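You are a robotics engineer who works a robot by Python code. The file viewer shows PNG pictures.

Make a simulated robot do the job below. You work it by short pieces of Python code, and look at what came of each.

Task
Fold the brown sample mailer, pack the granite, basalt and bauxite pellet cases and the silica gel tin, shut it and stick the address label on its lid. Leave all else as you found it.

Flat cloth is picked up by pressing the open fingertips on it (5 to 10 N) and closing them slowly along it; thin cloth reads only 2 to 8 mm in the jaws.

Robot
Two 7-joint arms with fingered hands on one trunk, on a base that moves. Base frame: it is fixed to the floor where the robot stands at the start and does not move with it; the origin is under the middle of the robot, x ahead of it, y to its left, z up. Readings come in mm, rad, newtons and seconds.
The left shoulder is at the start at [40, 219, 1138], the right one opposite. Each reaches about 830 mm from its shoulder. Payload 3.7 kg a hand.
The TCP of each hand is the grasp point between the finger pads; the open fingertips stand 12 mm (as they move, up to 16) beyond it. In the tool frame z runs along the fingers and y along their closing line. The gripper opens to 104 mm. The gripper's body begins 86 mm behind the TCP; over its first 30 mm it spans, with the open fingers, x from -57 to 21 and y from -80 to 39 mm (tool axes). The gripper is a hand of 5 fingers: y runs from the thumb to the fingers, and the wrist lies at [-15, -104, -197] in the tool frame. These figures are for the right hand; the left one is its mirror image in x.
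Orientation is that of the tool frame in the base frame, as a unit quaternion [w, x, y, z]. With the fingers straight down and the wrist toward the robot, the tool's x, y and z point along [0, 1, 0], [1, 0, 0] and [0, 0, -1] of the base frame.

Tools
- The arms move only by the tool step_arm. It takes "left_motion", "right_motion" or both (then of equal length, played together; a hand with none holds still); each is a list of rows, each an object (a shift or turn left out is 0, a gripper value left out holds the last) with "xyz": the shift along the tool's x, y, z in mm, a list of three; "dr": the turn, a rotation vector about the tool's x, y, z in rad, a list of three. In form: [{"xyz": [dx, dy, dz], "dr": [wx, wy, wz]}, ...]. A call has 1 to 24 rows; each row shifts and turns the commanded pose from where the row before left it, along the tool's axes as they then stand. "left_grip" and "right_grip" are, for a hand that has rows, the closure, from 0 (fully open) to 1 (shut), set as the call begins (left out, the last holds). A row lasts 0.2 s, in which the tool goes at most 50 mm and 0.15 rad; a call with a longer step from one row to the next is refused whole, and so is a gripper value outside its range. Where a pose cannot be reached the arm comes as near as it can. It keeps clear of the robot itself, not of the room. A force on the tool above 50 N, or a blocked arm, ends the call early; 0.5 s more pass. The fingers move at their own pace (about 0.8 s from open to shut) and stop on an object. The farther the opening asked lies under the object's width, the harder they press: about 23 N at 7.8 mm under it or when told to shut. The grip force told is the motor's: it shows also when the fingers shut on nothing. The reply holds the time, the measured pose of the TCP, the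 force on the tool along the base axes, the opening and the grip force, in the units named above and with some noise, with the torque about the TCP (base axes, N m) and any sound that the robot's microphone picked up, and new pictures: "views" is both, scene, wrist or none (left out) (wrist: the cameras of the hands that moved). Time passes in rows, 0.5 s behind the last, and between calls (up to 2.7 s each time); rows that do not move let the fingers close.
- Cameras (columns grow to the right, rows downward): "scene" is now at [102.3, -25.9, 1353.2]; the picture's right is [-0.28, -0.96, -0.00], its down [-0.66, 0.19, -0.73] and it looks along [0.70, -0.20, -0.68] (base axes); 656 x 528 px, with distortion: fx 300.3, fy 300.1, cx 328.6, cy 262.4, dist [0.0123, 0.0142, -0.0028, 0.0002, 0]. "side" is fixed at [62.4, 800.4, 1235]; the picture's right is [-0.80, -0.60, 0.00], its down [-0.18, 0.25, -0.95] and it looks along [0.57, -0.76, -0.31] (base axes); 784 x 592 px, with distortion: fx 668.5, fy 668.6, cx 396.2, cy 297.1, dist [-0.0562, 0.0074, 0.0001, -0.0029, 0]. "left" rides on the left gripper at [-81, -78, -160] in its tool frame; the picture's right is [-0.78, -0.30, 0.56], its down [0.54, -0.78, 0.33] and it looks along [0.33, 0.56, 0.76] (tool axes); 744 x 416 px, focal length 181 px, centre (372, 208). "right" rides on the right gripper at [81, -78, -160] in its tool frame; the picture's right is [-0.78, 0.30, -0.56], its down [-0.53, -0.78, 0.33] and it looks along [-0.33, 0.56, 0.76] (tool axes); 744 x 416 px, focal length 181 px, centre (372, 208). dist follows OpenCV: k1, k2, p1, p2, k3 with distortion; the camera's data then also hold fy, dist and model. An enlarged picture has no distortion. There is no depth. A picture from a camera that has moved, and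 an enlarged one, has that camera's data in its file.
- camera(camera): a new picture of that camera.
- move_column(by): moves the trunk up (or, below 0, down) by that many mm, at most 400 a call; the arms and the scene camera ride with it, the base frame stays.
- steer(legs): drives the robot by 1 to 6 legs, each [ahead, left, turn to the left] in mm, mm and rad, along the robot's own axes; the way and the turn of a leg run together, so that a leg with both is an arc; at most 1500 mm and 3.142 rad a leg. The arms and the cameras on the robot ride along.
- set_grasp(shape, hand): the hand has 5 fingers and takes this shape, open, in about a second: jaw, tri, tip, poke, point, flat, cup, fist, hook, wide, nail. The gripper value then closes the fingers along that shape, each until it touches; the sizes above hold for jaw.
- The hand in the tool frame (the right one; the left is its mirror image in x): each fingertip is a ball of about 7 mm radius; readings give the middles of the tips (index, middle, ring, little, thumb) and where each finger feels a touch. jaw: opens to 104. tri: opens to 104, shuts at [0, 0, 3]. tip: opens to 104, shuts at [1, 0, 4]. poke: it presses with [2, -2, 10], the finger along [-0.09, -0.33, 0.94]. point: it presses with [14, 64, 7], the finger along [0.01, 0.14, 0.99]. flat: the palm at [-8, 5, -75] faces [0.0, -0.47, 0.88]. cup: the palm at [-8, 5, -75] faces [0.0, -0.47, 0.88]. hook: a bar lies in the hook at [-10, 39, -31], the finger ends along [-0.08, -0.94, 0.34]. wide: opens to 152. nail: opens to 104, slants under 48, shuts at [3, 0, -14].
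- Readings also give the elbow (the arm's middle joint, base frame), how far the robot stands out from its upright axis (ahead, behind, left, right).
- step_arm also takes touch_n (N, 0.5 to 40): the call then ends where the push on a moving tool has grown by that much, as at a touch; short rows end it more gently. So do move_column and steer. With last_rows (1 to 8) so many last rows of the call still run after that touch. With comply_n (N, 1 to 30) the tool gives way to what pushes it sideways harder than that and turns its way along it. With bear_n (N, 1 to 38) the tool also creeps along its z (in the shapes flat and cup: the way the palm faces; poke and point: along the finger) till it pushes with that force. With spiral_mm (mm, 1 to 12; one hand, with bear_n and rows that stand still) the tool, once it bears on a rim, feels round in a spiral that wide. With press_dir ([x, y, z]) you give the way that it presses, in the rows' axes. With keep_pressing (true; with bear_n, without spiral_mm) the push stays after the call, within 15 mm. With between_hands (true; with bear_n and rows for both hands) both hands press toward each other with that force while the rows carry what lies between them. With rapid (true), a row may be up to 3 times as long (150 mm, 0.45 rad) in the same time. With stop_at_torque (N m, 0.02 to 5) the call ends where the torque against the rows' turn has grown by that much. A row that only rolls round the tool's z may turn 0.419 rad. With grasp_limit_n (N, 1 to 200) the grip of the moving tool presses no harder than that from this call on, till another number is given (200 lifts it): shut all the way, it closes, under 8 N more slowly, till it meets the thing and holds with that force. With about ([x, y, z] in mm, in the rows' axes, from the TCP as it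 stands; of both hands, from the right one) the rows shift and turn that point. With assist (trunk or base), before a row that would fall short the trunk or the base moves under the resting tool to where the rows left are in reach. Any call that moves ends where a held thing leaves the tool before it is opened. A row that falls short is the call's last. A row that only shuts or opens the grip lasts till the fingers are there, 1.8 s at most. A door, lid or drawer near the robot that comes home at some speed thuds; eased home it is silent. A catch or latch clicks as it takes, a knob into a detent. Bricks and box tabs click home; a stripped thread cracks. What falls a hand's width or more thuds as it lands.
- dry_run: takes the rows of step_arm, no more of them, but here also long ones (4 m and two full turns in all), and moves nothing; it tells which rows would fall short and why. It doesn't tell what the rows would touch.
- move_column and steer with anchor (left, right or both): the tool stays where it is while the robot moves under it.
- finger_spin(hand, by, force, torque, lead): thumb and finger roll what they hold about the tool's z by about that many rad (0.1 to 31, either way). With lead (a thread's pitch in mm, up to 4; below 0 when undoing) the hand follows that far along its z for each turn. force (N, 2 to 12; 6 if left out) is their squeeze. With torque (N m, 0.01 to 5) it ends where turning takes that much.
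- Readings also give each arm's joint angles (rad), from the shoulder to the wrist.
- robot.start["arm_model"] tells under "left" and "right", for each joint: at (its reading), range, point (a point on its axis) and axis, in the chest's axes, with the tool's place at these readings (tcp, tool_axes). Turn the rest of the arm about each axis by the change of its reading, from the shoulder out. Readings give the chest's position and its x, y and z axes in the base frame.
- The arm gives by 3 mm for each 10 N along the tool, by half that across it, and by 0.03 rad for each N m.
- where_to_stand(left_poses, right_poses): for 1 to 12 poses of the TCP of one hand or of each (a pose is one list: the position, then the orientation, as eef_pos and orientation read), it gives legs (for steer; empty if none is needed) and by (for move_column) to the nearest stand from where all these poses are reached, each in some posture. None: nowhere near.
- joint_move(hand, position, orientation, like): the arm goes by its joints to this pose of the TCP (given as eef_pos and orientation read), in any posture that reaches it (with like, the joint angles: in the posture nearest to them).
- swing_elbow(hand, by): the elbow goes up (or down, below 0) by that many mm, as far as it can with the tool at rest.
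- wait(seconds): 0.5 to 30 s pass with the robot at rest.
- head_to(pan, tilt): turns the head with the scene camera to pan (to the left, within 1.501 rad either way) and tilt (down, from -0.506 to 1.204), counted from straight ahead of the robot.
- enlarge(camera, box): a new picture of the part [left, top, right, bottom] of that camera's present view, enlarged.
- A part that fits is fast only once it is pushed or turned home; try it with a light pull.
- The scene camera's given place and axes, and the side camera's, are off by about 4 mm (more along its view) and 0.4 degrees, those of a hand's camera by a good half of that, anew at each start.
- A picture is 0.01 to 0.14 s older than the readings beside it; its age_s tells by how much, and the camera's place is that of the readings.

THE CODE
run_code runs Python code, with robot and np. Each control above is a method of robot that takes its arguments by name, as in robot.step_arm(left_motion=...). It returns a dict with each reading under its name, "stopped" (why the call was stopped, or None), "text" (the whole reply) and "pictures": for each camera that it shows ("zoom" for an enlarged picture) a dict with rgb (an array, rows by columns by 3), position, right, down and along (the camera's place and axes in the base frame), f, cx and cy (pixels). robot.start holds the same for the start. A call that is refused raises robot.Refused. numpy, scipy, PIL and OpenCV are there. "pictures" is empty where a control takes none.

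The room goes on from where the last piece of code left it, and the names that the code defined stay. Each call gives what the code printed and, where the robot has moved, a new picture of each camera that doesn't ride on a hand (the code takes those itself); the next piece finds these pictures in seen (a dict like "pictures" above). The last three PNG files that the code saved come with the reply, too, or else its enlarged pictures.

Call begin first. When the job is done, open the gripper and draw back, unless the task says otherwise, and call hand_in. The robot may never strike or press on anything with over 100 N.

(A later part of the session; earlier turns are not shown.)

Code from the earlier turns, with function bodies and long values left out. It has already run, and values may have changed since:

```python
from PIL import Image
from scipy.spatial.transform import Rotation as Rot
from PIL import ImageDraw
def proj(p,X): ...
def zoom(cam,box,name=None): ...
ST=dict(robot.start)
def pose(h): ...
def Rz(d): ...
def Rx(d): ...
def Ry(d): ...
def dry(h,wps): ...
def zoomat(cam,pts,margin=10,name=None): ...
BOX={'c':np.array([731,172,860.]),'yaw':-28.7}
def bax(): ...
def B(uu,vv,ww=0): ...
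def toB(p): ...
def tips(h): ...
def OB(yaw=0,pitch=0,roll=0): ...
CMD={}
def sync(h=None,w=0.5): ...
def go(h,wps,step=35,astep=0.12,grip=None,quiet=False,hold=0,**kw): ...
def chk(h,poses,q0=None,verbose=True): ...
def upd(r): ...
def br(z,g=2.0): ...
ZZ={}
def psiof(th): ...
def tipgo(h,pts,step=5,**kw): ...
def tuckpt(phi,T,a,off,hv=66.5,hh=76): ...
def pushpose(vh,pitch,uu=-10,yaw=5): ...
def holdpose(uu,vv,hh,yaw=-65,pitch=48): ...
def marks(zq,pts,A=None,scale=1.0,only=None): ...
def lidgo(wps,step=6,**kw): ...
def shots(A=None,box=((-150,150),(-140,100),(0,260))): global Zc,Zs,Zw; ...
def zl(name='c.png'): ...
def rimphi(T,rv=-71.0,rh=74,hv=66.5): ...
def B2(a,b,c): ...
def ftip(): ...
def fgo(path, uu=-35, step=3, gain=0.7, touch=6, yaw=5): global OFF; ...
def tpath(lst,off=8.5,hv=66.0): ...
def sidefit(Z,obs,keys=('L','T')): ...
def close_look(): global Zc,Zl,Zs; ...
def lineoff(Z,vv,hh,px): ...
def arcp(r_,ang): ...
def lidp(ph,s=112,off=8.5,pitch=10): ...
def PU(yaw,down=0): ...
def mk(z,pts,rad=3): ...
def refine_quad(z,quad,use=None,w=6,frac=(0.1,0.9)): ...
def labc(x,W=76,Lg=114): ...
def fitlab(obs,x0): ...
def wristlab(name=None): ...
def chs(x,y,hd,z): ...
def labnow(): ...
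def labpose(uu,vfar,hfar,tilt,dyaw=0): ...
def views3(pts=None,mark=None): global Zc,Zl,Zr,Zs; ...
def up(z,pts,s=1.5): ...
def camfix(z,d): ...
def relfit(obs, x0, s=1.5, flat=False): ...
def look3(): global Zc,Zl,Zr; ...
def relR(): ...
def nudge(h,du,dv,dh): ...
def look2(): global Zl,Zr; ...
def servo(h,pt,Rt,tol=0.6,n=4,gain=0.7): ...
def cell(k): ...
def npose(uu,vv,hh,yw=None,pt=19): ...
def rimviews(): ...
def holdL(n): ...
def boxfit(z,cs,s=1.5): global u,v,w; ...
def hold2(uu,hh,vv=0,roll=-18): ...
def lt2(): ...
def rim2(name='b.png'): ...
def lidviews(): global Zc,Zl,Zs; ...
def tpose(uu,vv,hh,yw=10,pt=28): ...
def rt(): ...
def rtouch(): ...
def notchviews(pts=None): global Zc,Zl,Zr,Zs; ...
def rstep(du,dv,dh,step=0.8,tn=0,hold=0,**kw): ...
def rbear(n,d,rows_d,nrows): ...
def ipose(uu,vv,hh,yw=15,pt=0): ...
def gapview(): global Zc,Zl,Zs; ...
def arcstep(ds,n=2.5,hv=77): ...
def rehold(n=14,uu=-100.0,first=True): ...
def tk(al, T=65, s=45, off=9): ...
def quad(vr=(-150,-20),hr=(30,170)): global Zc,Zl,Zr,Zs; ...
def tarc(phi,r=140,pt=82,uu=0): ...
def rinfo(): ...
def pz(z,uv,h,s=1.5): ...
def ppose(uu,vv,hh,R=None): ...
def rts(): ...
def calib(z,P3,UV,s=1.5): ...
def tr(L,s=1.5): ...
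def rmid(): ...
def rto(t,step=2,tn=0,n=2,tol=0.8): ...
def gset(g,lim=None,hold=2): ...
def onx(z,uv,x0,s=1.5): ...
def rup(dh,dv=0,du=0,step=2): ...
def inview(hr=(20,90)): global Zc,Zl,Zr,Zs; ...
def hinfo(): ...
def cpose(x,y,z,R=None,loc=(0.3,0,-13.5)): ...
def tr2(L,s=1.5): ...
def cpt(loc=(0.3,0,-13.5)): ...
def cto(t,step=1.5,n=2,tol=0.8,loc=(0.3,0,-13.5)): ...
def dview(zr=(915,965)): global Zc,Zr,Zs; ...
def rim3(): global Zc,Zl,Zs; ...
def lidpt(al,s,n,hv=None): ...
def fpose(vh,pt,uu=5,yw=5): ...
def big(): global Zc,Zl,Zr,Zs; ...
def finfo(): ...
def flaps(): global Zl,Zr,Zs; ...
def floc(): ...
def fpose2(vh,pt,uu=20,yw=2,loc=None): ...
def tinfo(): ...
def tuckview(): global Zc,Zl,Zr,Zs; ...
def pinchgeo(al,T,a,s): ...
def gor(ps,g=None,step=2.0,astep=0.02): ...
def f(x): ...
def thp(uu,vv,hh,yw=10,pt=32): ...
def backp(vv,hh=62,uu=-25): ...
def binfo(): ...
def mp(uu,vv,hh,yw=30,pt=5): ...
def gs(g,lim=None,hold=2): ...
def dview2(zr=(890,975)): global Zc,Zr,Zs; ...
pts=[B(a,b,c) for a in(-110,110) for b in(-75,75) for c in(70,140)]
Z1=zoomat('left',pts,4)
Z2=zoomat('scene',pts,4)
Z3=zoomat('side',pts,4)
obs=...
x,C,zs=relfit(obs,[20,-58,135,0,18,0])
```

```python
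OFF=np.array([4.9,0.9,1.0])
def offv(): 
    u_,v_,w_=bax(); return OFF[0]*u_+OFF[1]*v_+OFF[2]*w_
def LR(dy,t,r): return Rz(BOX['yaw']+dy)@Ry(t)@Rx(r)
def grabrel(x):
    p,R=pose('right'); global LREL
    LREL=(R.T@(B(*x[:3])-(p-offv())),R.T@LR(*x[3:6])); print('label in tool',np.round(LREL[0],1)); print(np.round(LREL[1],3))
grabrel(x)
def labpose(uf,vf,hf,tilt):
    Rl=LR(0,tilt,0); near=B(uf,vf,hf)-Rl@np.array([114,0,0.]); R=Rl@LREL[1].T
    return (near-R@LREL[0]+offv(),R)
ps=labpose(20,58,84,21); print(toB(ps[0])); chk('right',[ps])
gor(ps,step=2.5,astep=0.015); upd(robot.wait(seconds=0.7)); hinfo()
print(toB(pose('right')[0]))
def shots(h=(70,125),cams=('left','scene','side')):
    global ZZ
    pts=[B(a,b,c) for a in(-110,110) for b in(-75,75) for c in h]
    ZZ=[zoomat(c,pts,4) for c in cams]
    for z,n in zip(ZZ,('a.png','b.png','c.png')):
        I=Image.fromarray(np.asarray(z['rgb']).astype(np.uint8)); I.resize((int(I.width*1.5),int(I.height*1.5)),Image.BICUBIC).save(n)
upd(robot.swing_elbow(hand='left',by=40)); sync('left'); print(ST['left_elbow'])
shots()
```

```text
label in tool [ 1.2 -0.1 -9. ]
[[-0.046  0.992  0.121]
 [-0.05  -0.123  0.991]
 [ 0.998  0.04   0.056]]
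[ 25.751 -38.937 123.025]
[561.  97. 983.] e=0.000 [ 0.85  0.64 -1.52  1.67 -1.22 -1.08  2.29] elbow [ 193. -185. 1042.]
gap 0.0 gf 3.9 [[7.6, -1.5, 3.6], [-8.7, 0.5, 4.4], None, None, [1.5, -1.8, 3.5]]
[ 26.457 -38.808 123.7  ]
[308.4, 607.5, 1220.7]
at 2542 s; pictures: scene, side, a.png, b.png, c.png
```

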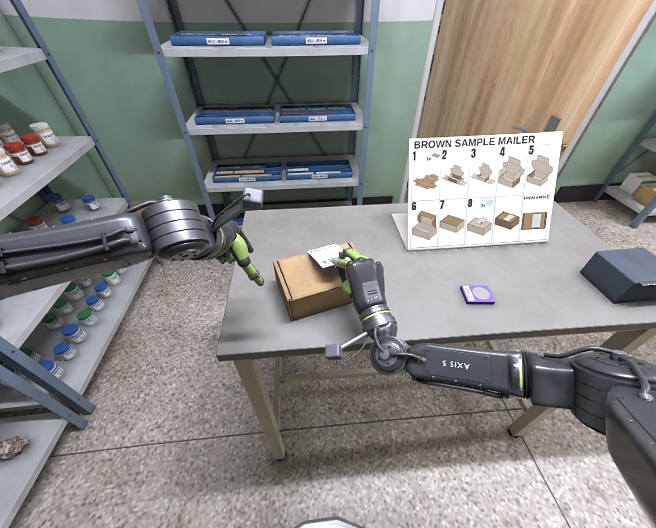

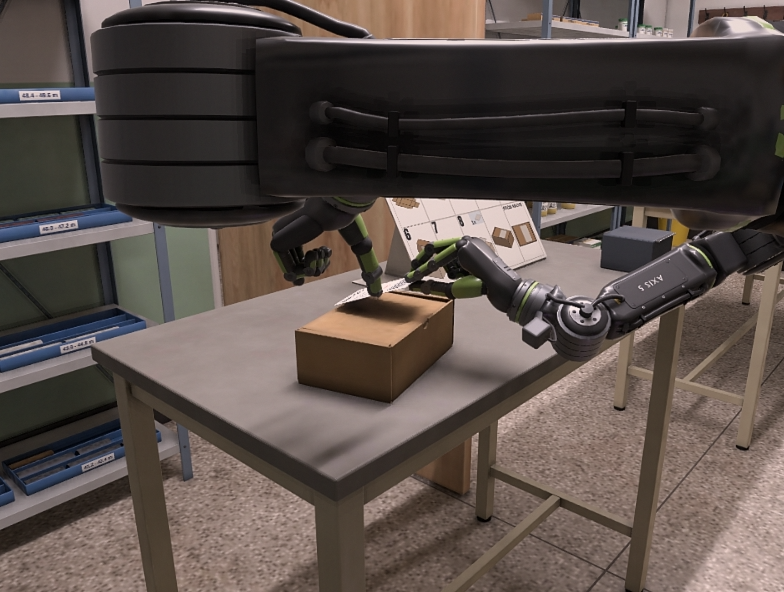

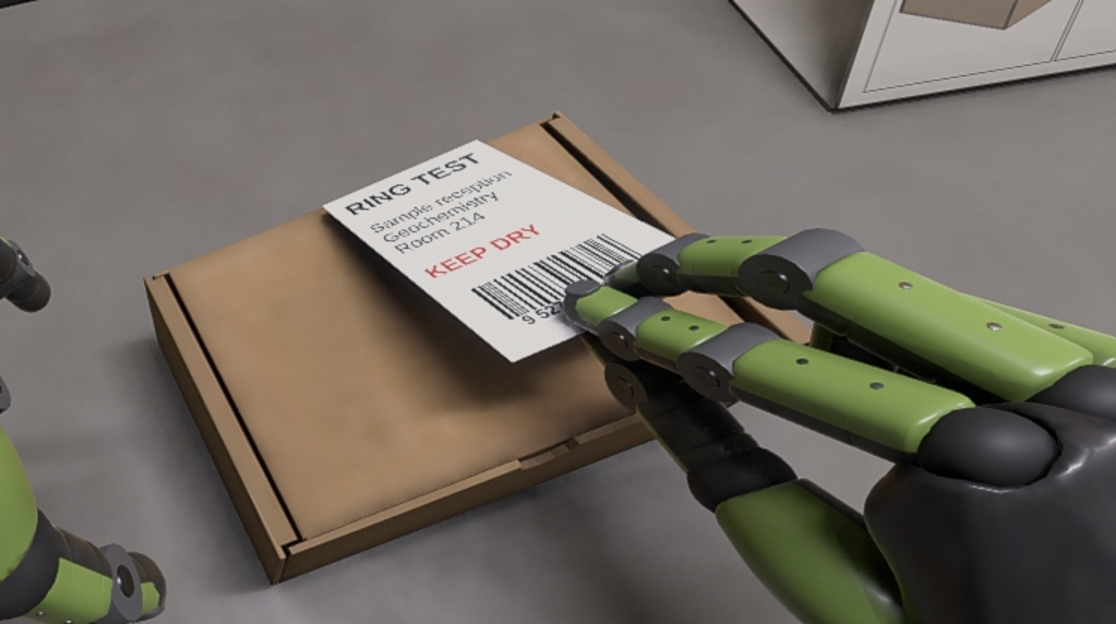

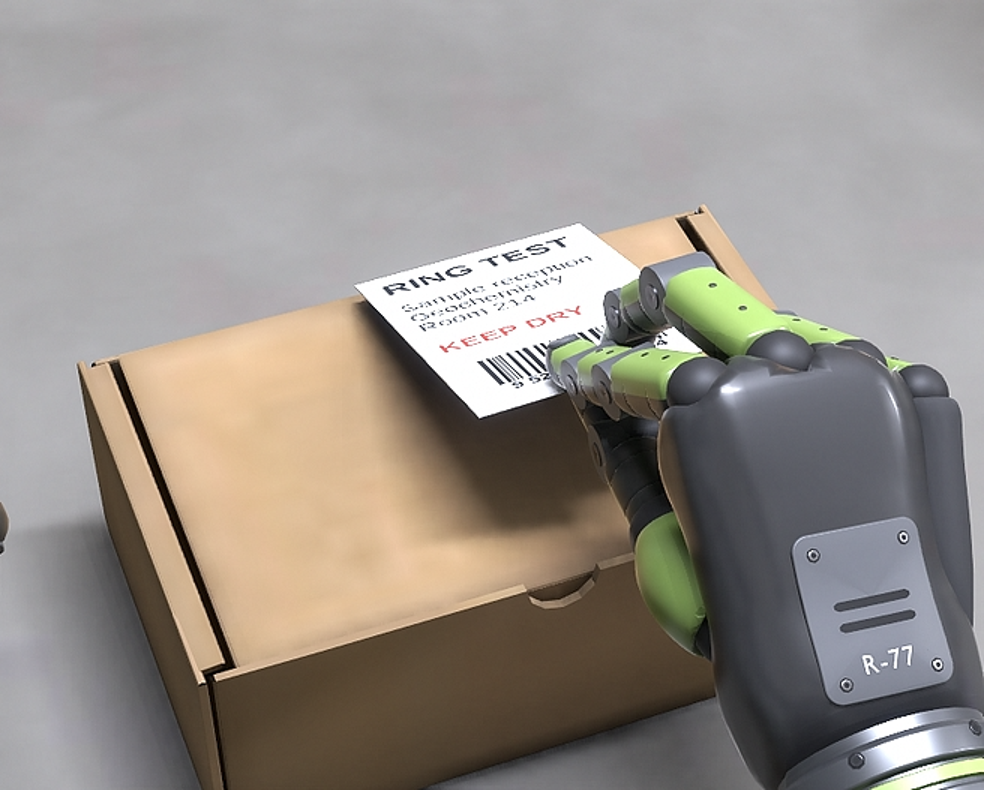

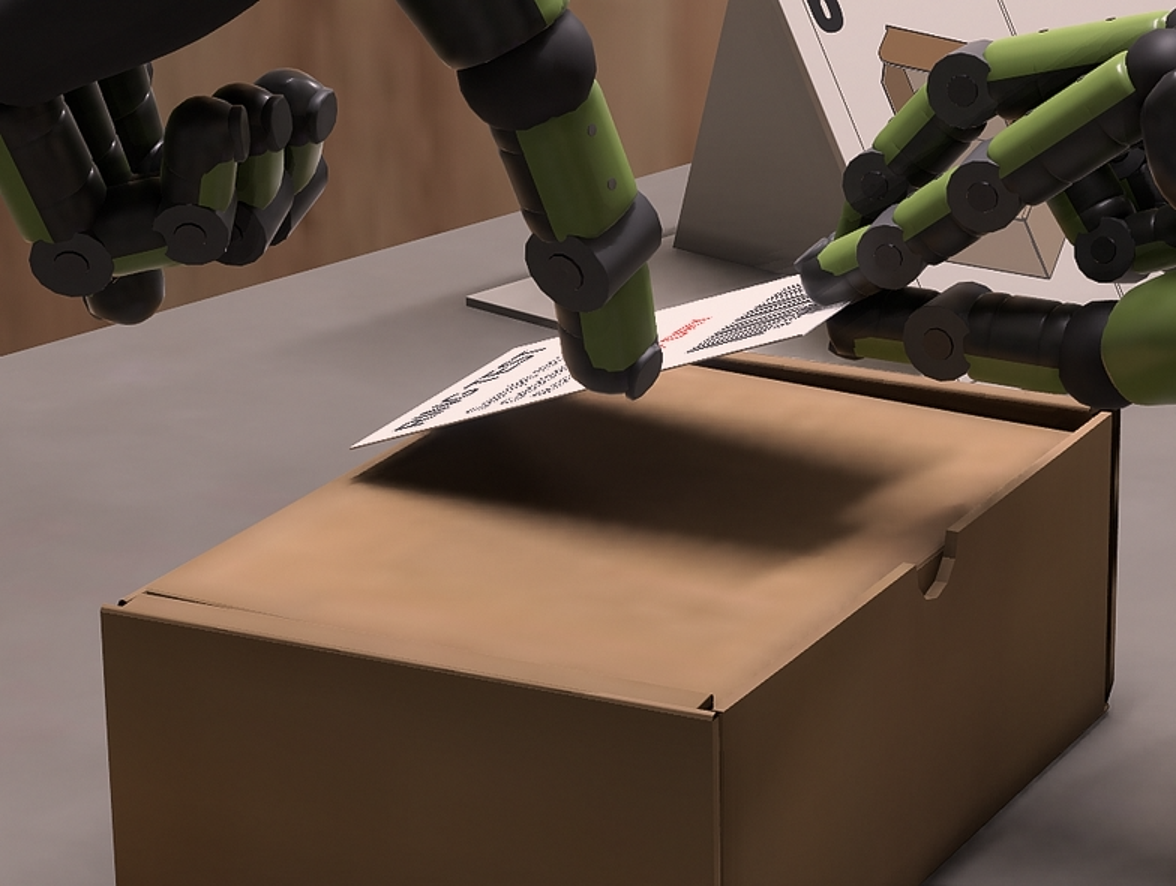

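```python
obs=[(ZZ[0],{'BL':(143,279),'FL':(282,553),'BR':(558,112)},{2:(322,207),3:(477,140),1:(512,363)}),
     (ZZ[1],{'BL':(77,364),'FL':(201,684),'BR':(705,205)},{2:(354,285),3:(580,224),1:(479,418)}),
     (ZZ[2],{'BL':(101,608),'FL':(717,716),'FR':(1117,410)},{2:(350,448),1:(805,334),3:(524,343)})]
x,C,zs=relfit(obs,[20,-48,125,0,21,0])
print('tips',np.round([toB(t) for t in tips('right')],1)[[0,1,4]]-OFF)
grabrel(x)
```

```text
x [ 19.4 -45.9 125.2  -0.3  20.1  -1.7] rms 0.91 max 2.6
[[ 57.4 -45.7 126.2]
 [-18.6 -46.1 124.1]
 [-18.   61.   85. ]
 [ 57.9  61.3  87.1]]
far centre [20.  61.1 86. ]
tips [[ 12.4 -35.  125.8]
 [ 29.5 -35.1 126.4]
 [ 19.6 -39.  115.6]]
label in tool [ 1.8  0.2 -5.9]
[[-0.044  0.987  0.152]
 [-0.034 -0.153  0.988]
 [ 0.998  0.038  0.04 ]]
at 2542 s; pictures: none, as the robot has not moved
```

```python
R0=Rot.from_rotvec(np.radians(0)*np.array([0,0,1.])).as_matrix()@LR(0,20.1,0)@LREL[1].T
def Rd(dd): return Rot.from_rotvec(-np.radians(dd)*bax()[0]).as_matrix()@R0
print(np.round(np.degrees(np.arcsin(-Rd(0)[2,2])),1),np.round(np.degrees(np.arcsin(-Rd(10)[2,2])),1))
def hp(th,dd,loc=None):
    R=Rd(dd); loc=np.array(ST['right_fingertips'][4] if loc is None else loc)
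    return (B(*th)+offv()-R@loc,R)
def ball(t,s,far=(58.5,76.3),r=6.8,uu=20.0):
    t=np.radians(t); return (uu,far[0]-s*np.cos(t)-r*np.sin(t),far[1]+s*np.sin(t)-r*np.cos(t))
def thT(): return np.round(toB(tips('right')[4])-OFF,1)
print(ball(20,104.2),ball(14,105.6))
gor(hp(ball(20,104.2),0),step=1.0,astep=0.01); upd(robot.wait(seconds=0.5)); print(thT(),ST['right_mean force']); hinfo()
gor(hp(ball(14,105.6),6),step=1.0,astep=0.01); upd(robot.wait(seconds=0.5)); print(thT(),ST['right_mean force']); hinfo()
shots()
```

```text
17.8 27.8
(20.0, np.float64(-41.741708060506205), np.float64(105.5485891131905)) (20.0, np.float64(-45.608297584822964), np.float64(95.24894123664812))
[ 21.4 -44.  104.6] [0.28, -0.13, 0.12]
gap 0.0 gf 3.7 [[7.1, -1.7, 4.3], [-9.5, 0.3, 3.6], None, None, [1.2, -2.2, 3.7]]
[ 19.4 -47.3  93.4] [0.34, 0.19, 0.14]
gap 0.0 gf 3.9 [[7.4, -2.9, 5.2], [-8.5, 0.4, 4.8], None, None, [1.0, -2.2, 3.2]]
at 2548 s; pictures: scene, side, a.png, b.png, c.png
```

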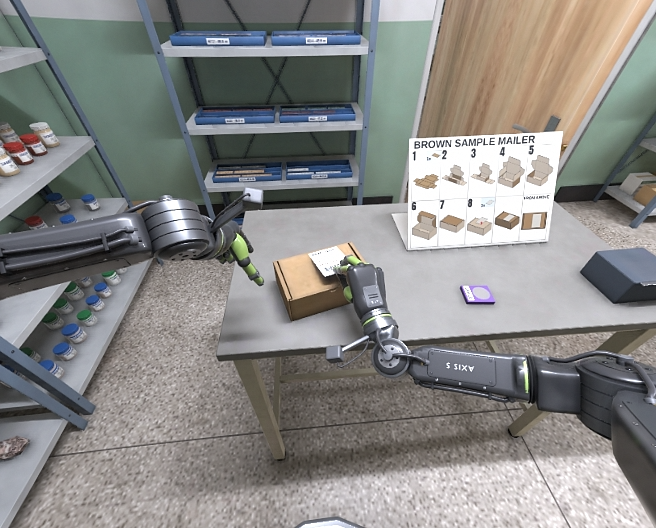

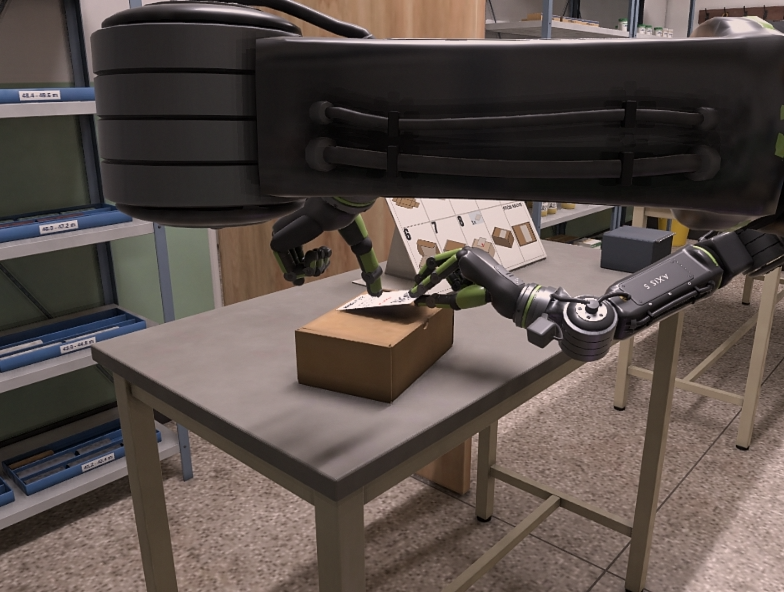

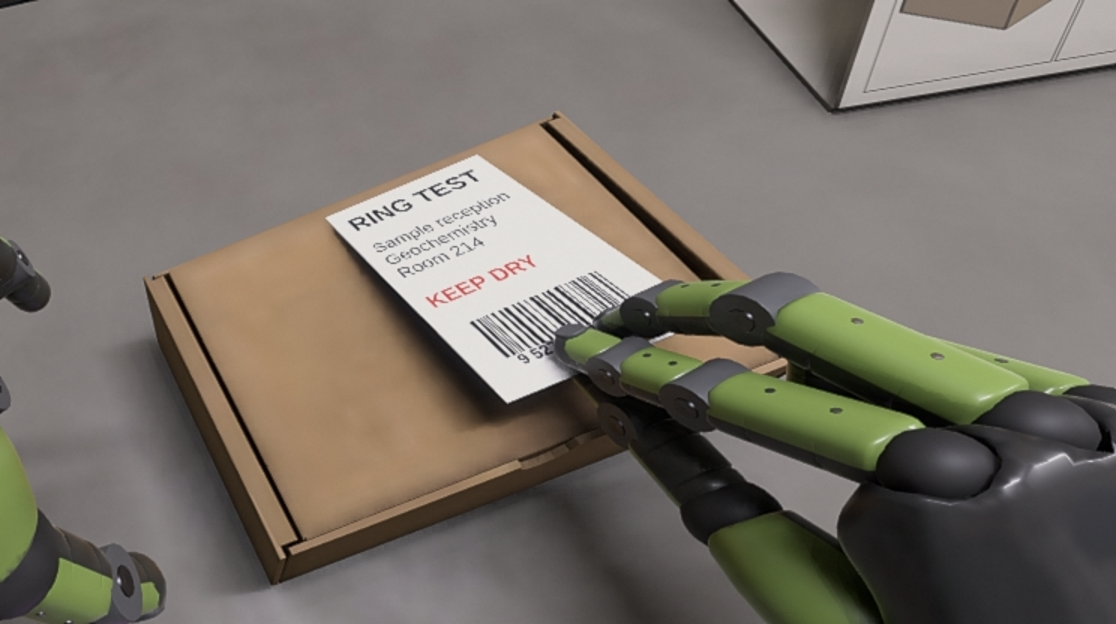

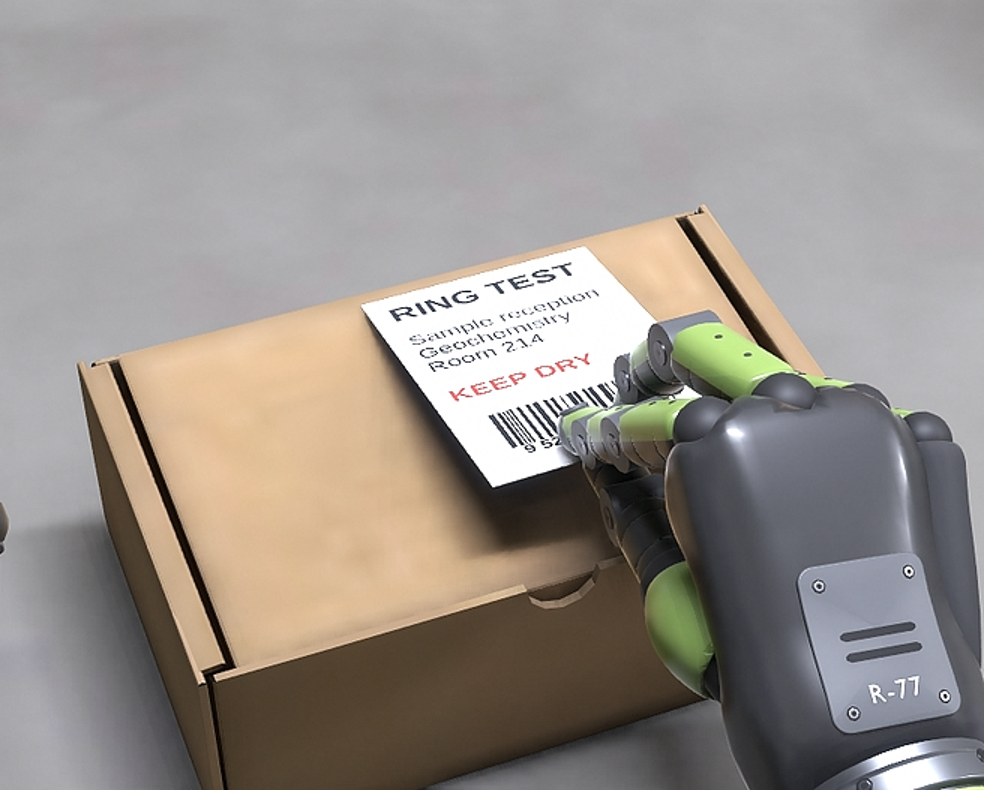

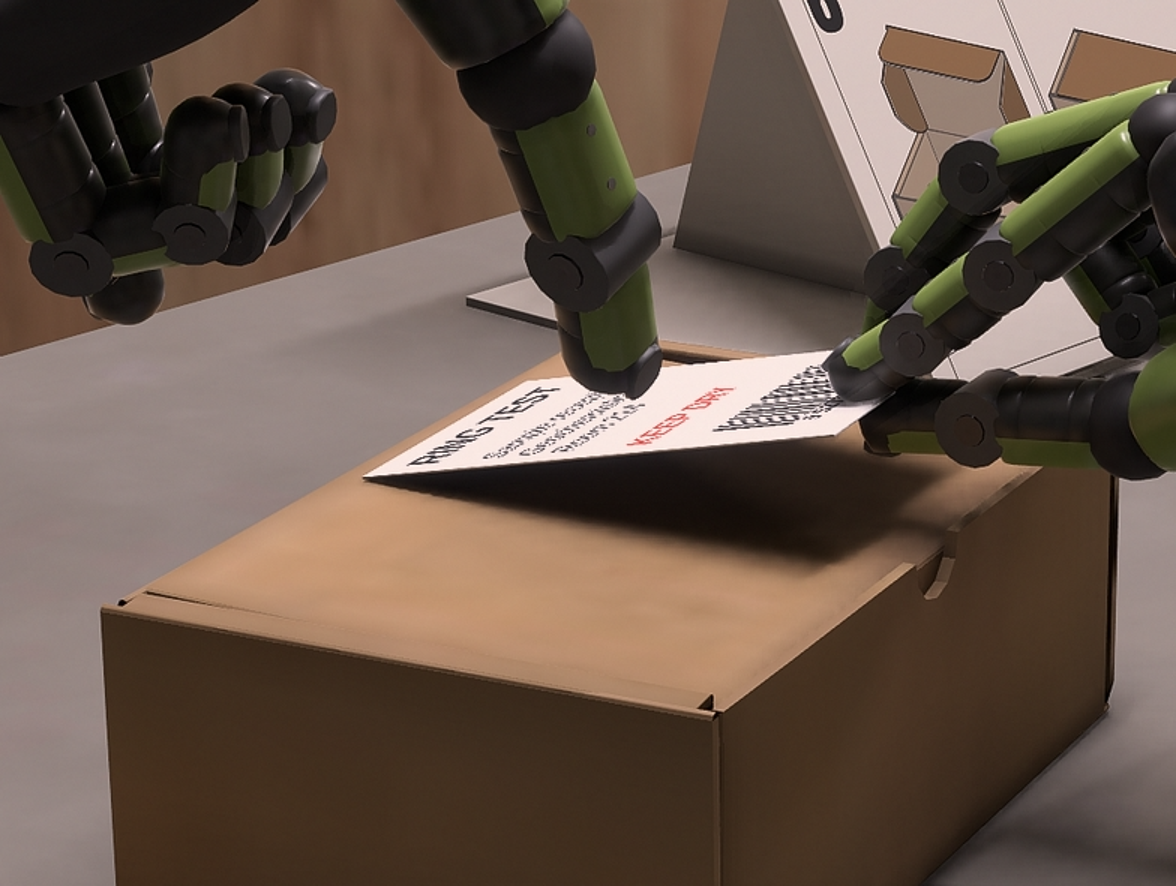

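```python
BC=[{'BL':(143,279),'FL':(282,553),'BR':(558,112)},{'BL':(77,364),'FL':(201,684),'BR':(705,205)},{'BL':(101,608),'FL':(717,716)}]
obs=[(ZZ[0],BC[0],{2:(326,218),3:(477,155),1:(506,404)}),
     (ZZ[1],BC[1],{2:(360,304),3:(585,246),1:(492,488)}),
     (ZZ[2],BC[2],{2:(362,476),1:(835,435),3:(526,381)})]
x,C,zs=relfit(obs,[20,-52,103,0,14,0])
print('tips',np.round([toB(t) for t in tips('right')],1)[[0,1,4]]-OFF)
z=zoomat('side',[B(a,b,c) for a in(10,30) for b in(-110,-20) for c in(65,115)],2,'a.png')
```

```text
x [ 22.1 -51.4 101.7   0.5  12.2   0.2] rms 0.58 max 1.8
[[ 60.1 -51.1 101.5]
 [-15.9 -51.7 101.8]
 [-16.8  59.7  77.7]
 [ 59.1  60.3  77.5]]
far centre [21.1 60.  77.6]
tips [[ 13.  -41.9 104.5]
 [ 30.  -42.  104.7]
 [ 19.4 -47.3  93.4]]
at 2548 s; pictures: a.png
```

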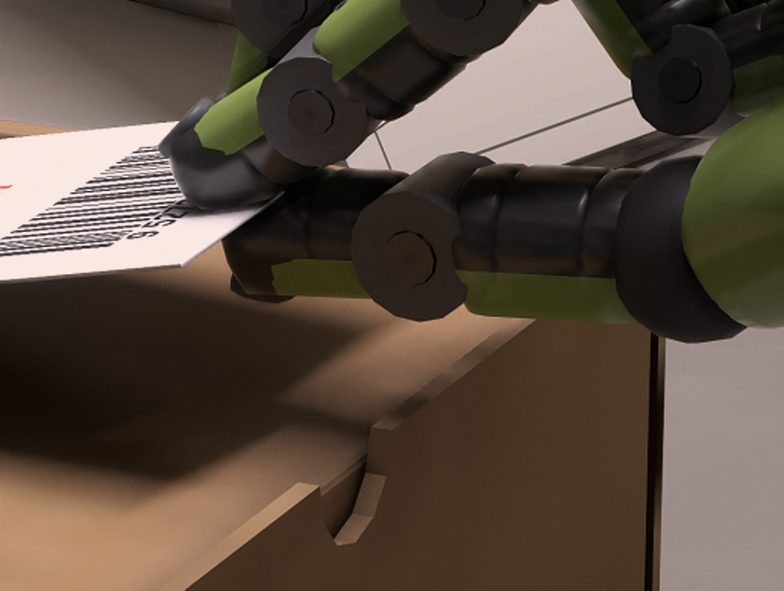

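```python
gs(0.94,hold=3); upd(robot.wait(seconds=0.5)); print(thT(),ST['right_mean force']); hinfo()
def shots2():
    global ZZ
    pts=[B(a,b,c) for a in(-110,110) for b in(-75,75) for c in (70,125)]
    ZZ=[zoomat('left',pts,4),zoomat('scene',pts,4),zoomat('side',[B(a,b,c) for a in(-20,50) for b in(-100,65) for c in(65,115)],2)]
    for z,n in zip(ZZ,('a.png','b.png','c.png')):
        I=Image.fromarray(np.asarray(z['rgb']).astype(np.uint8)); I.resize((int(I.width*1.5),int(I.height*1.5)),Image.BICUBIC).save(n)
shots2()
```

```text
grip 0.94 gap 5.4 gf 0.1 [[9.3, 9.4, 5.2], [-9.6, 9.5, 4.0], [-0.3, -10.9, 2.7]] None None
[ 19.8 -49.6  90.9] [-0.28, -0.24, 0.61]
gap 5.4 gf 0.0 None
at 2550 s; pictures: scene, side, a.png, b.png, c.png
```

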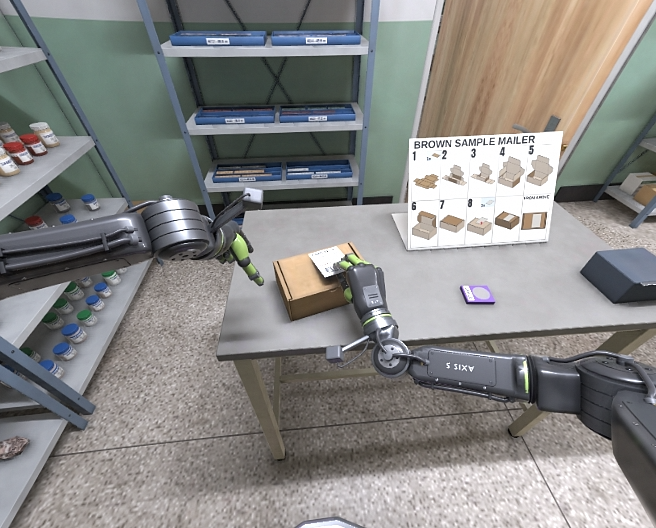

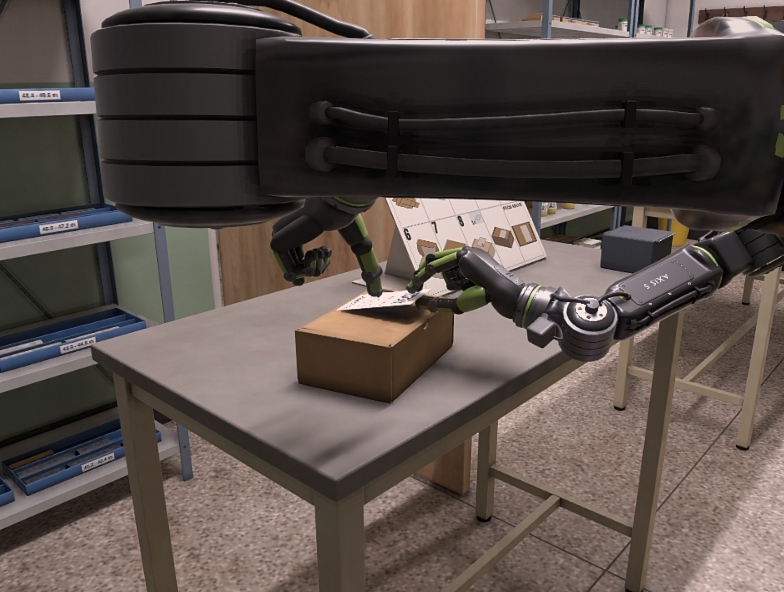

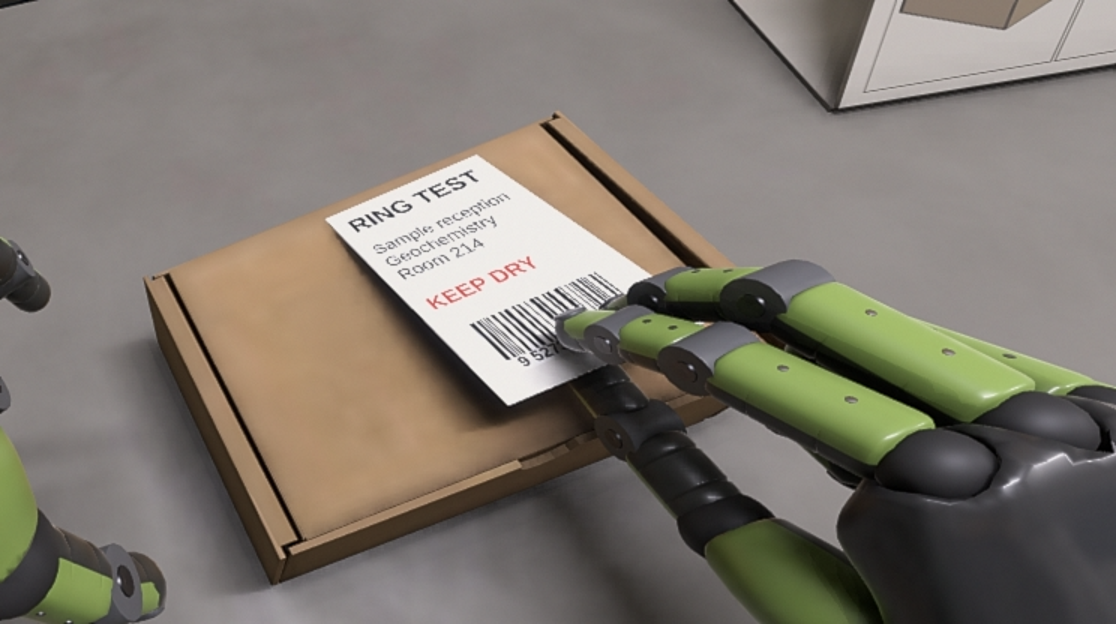

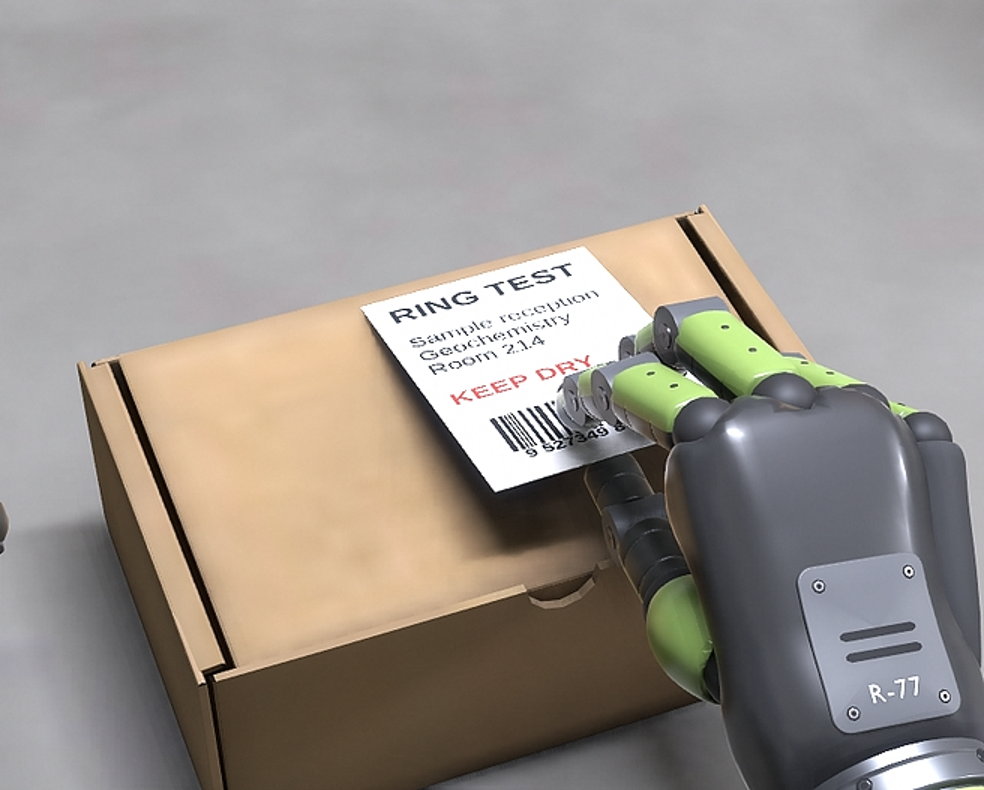

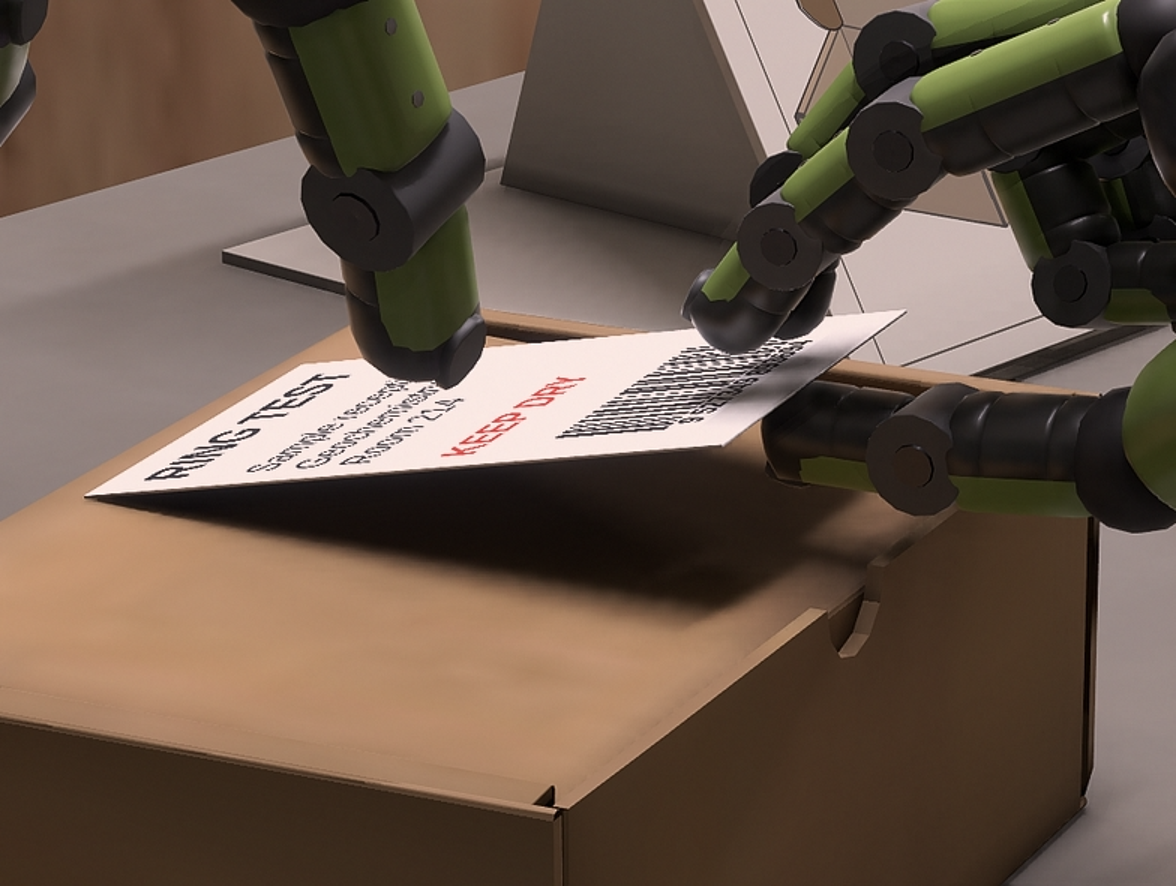

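```python
p,R=CMD['right']; loc=np.array(ST['right_fingertips'][4]); thc=toB(p+R@loc)-OFF; print('cmd thumb',np.round(thc,1))
TH=thc+[-0.8,-0.6,-7.0]
gor(hp(TH,11),step=0.6,astep=0.008); upd(robot.wait(seconds=0.5)); print(thT(),ST['right_mean force']); hinfo()
shots2()
```

```text
cmd thumb [ 20.1 -48.2  91.6]
[ 19.  -49.7  84.4] [-0.06, -0.25, -0.08]
gap 5.4 gf 0.1 None
at 2553 s; pictures: scene, side, a.png, b.png, c.png
```

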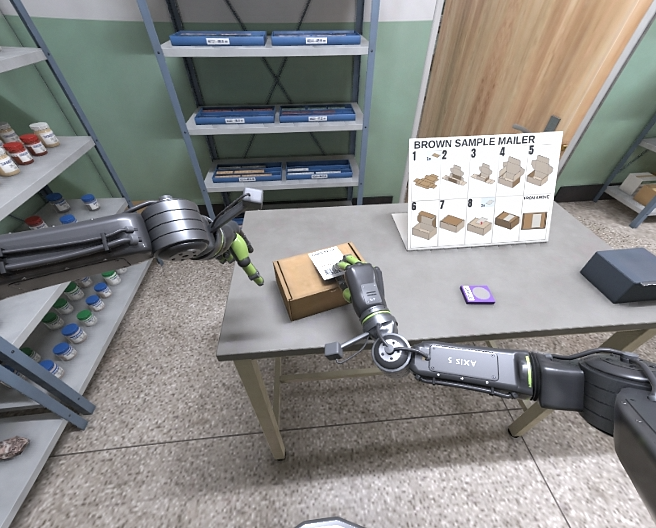

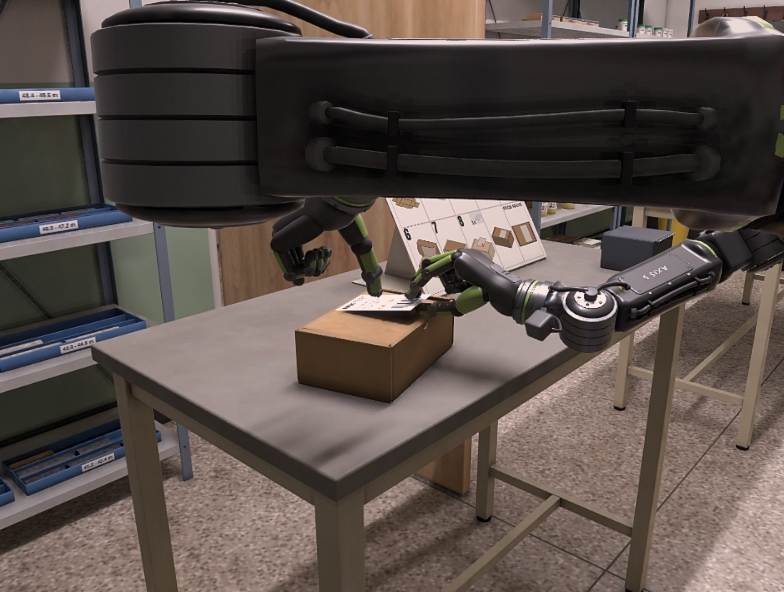

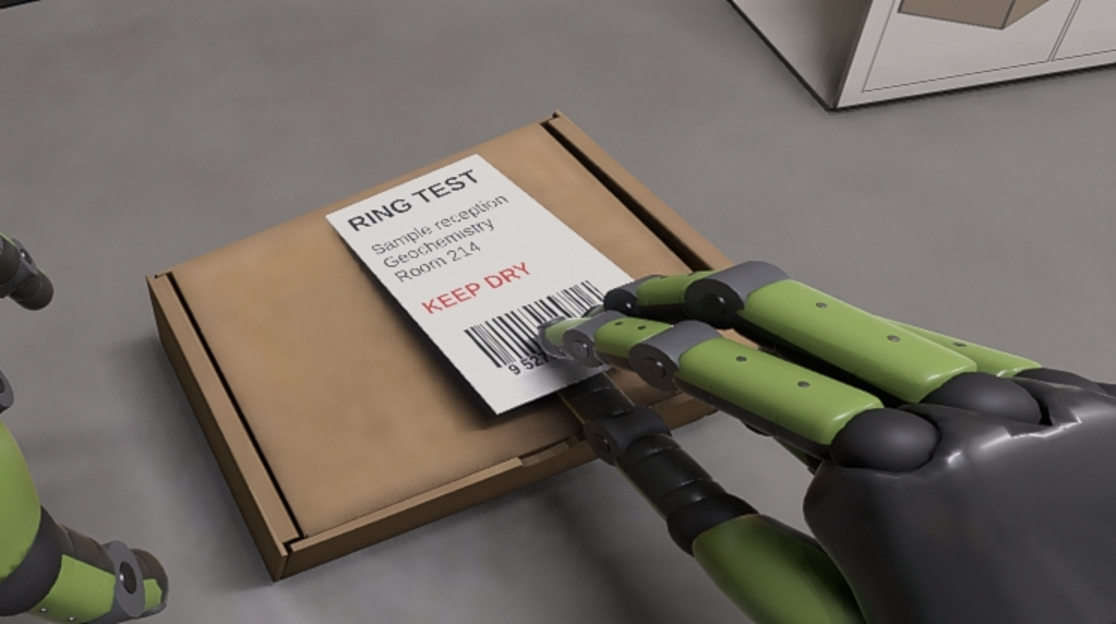

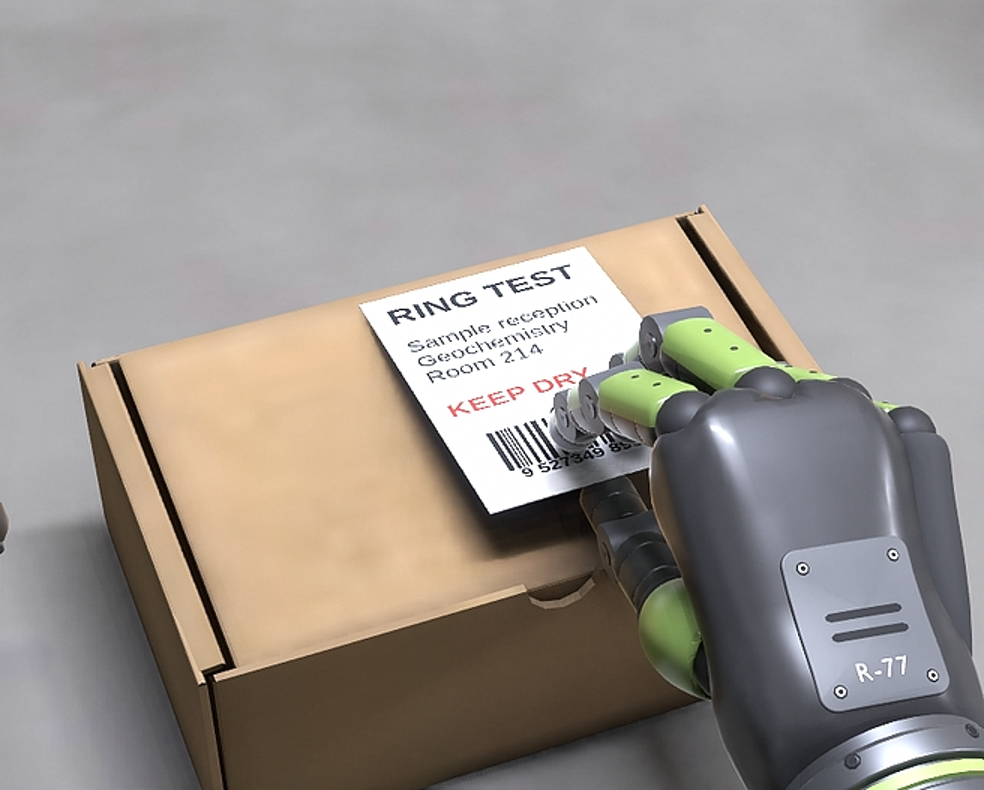

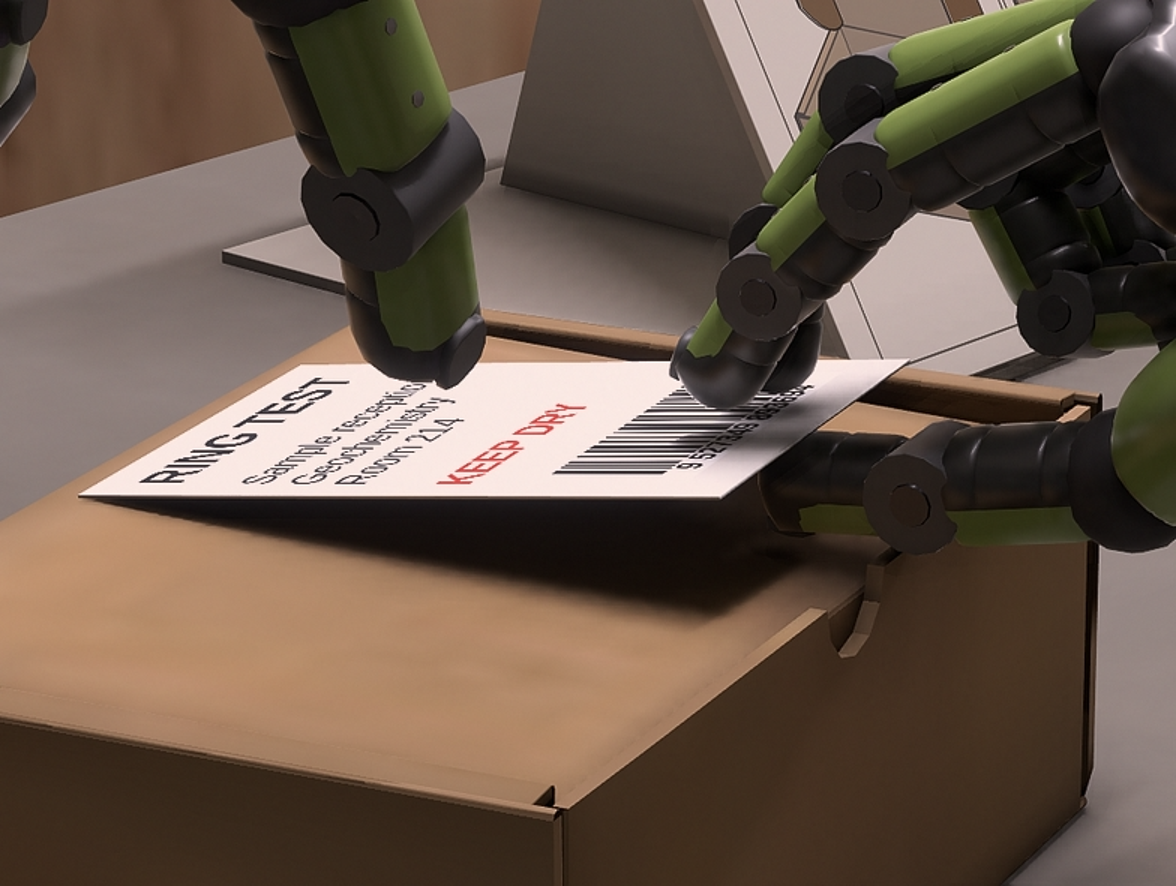

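```python
BC[2]={'FL':(560,812),'FR':(1103,396)}
BC[0]={'BL':(146,277),'FL':(283,550),'BR':(558,111)}
obs=[(ZZ[0],BC[0],{2:(326,216),3:(476,154),1:(496,415)}),
     (ZZ[1],BC[1],{2:(359,304),3:(583,246),1:(489,514)}),
     (ZZ[2],BC[2],{2:(79,494),1:(722,497),3:(302,365),0:(910,359)})]
x,C,zs=relfit(obs,[20,-52,93,0,8,0])
I=Image.open('c.png'); d=ImageDraw.Draw(I)
for t in tips('right')[[0,1,4]]-offv():
    c=(proj(zs[2],t)[0]+.5)*1.5-.5; r_=np.linalg.norm((proj(zs[2],t+[0,0,7])[0]+.5)*1.5-.5-c)/0.95
    d.ellipse([c[0]-r_,c[1]-r_,c[0]+r_,c[1]+r_],outline=(0,255,255))
for uu in (20,):
    for vv,hh in((-68,74),(-65,74),(-55,72.6),(-45,73)):
        c=(proj(zs[2],B(uu,vv,hh))[0]+.5)*1.5-.5; d.ellipse([c[0]-2,c[1]-2,c[0]+2,c[1]+2],fill=(255,0,0))
I.crop((620,280,1120,660)).resize((1000,760),Image.BICUBIC).save('a.png')
```

```text
x [ 21.3 -51.7  92.9   0.3   7.9  -0.3] rms 0.62 max 2.0
[[ 59.3 -51.5  93.1]
 [-16.7 -51.9  92.7]
 [-17.3  61.   77.1]
 [ 58.7  61.4  77.5]]
far centre [20.7 61.2 77.3]
at 2553 s; pictures: a.png
```

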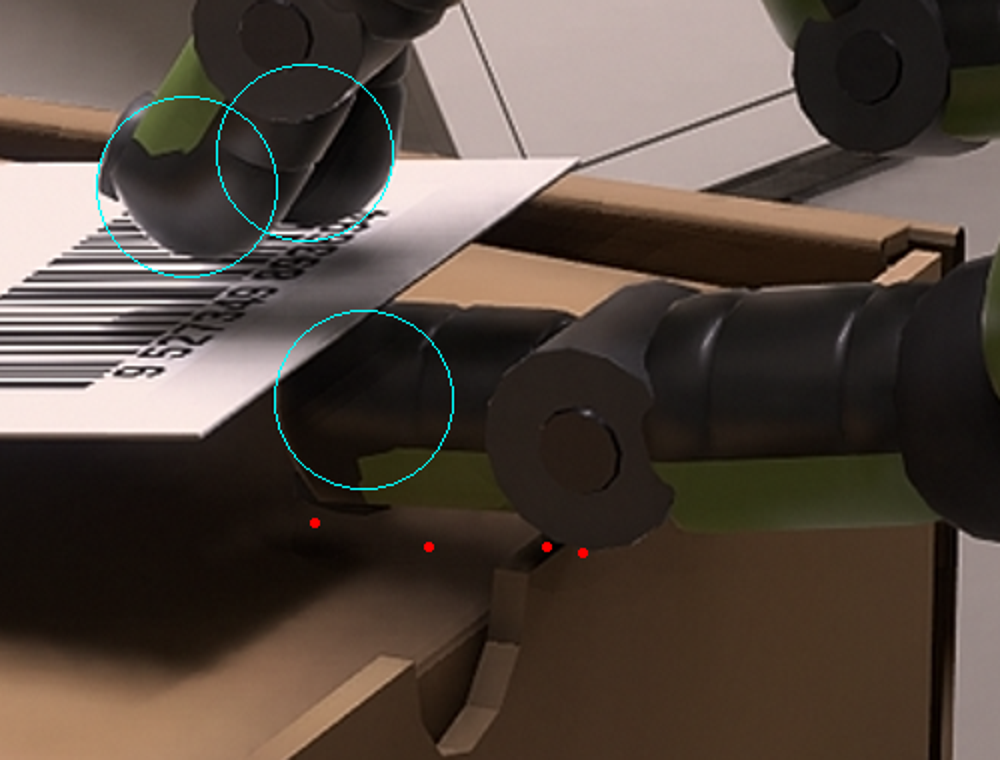

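```python
print(np.round(TH,1))
TH=TH+[-0.6,-3.2,-2.0]
gor(hp(TH,13),step=0.4,astep=0.005); upd(robot.wait(seconds=0.5)); print(thT(),ST['right_mean force']); hinfo()
shots2()
```

```text
[ 19.3 -48.8  84.6]
[ 19.6 -53.8  80.7] [-0.02, -0.1, -0.1]
gap 5.4 gf 0.1 None
at 2556 s; pictures: scene, side, a.png, b.png, c.png
```

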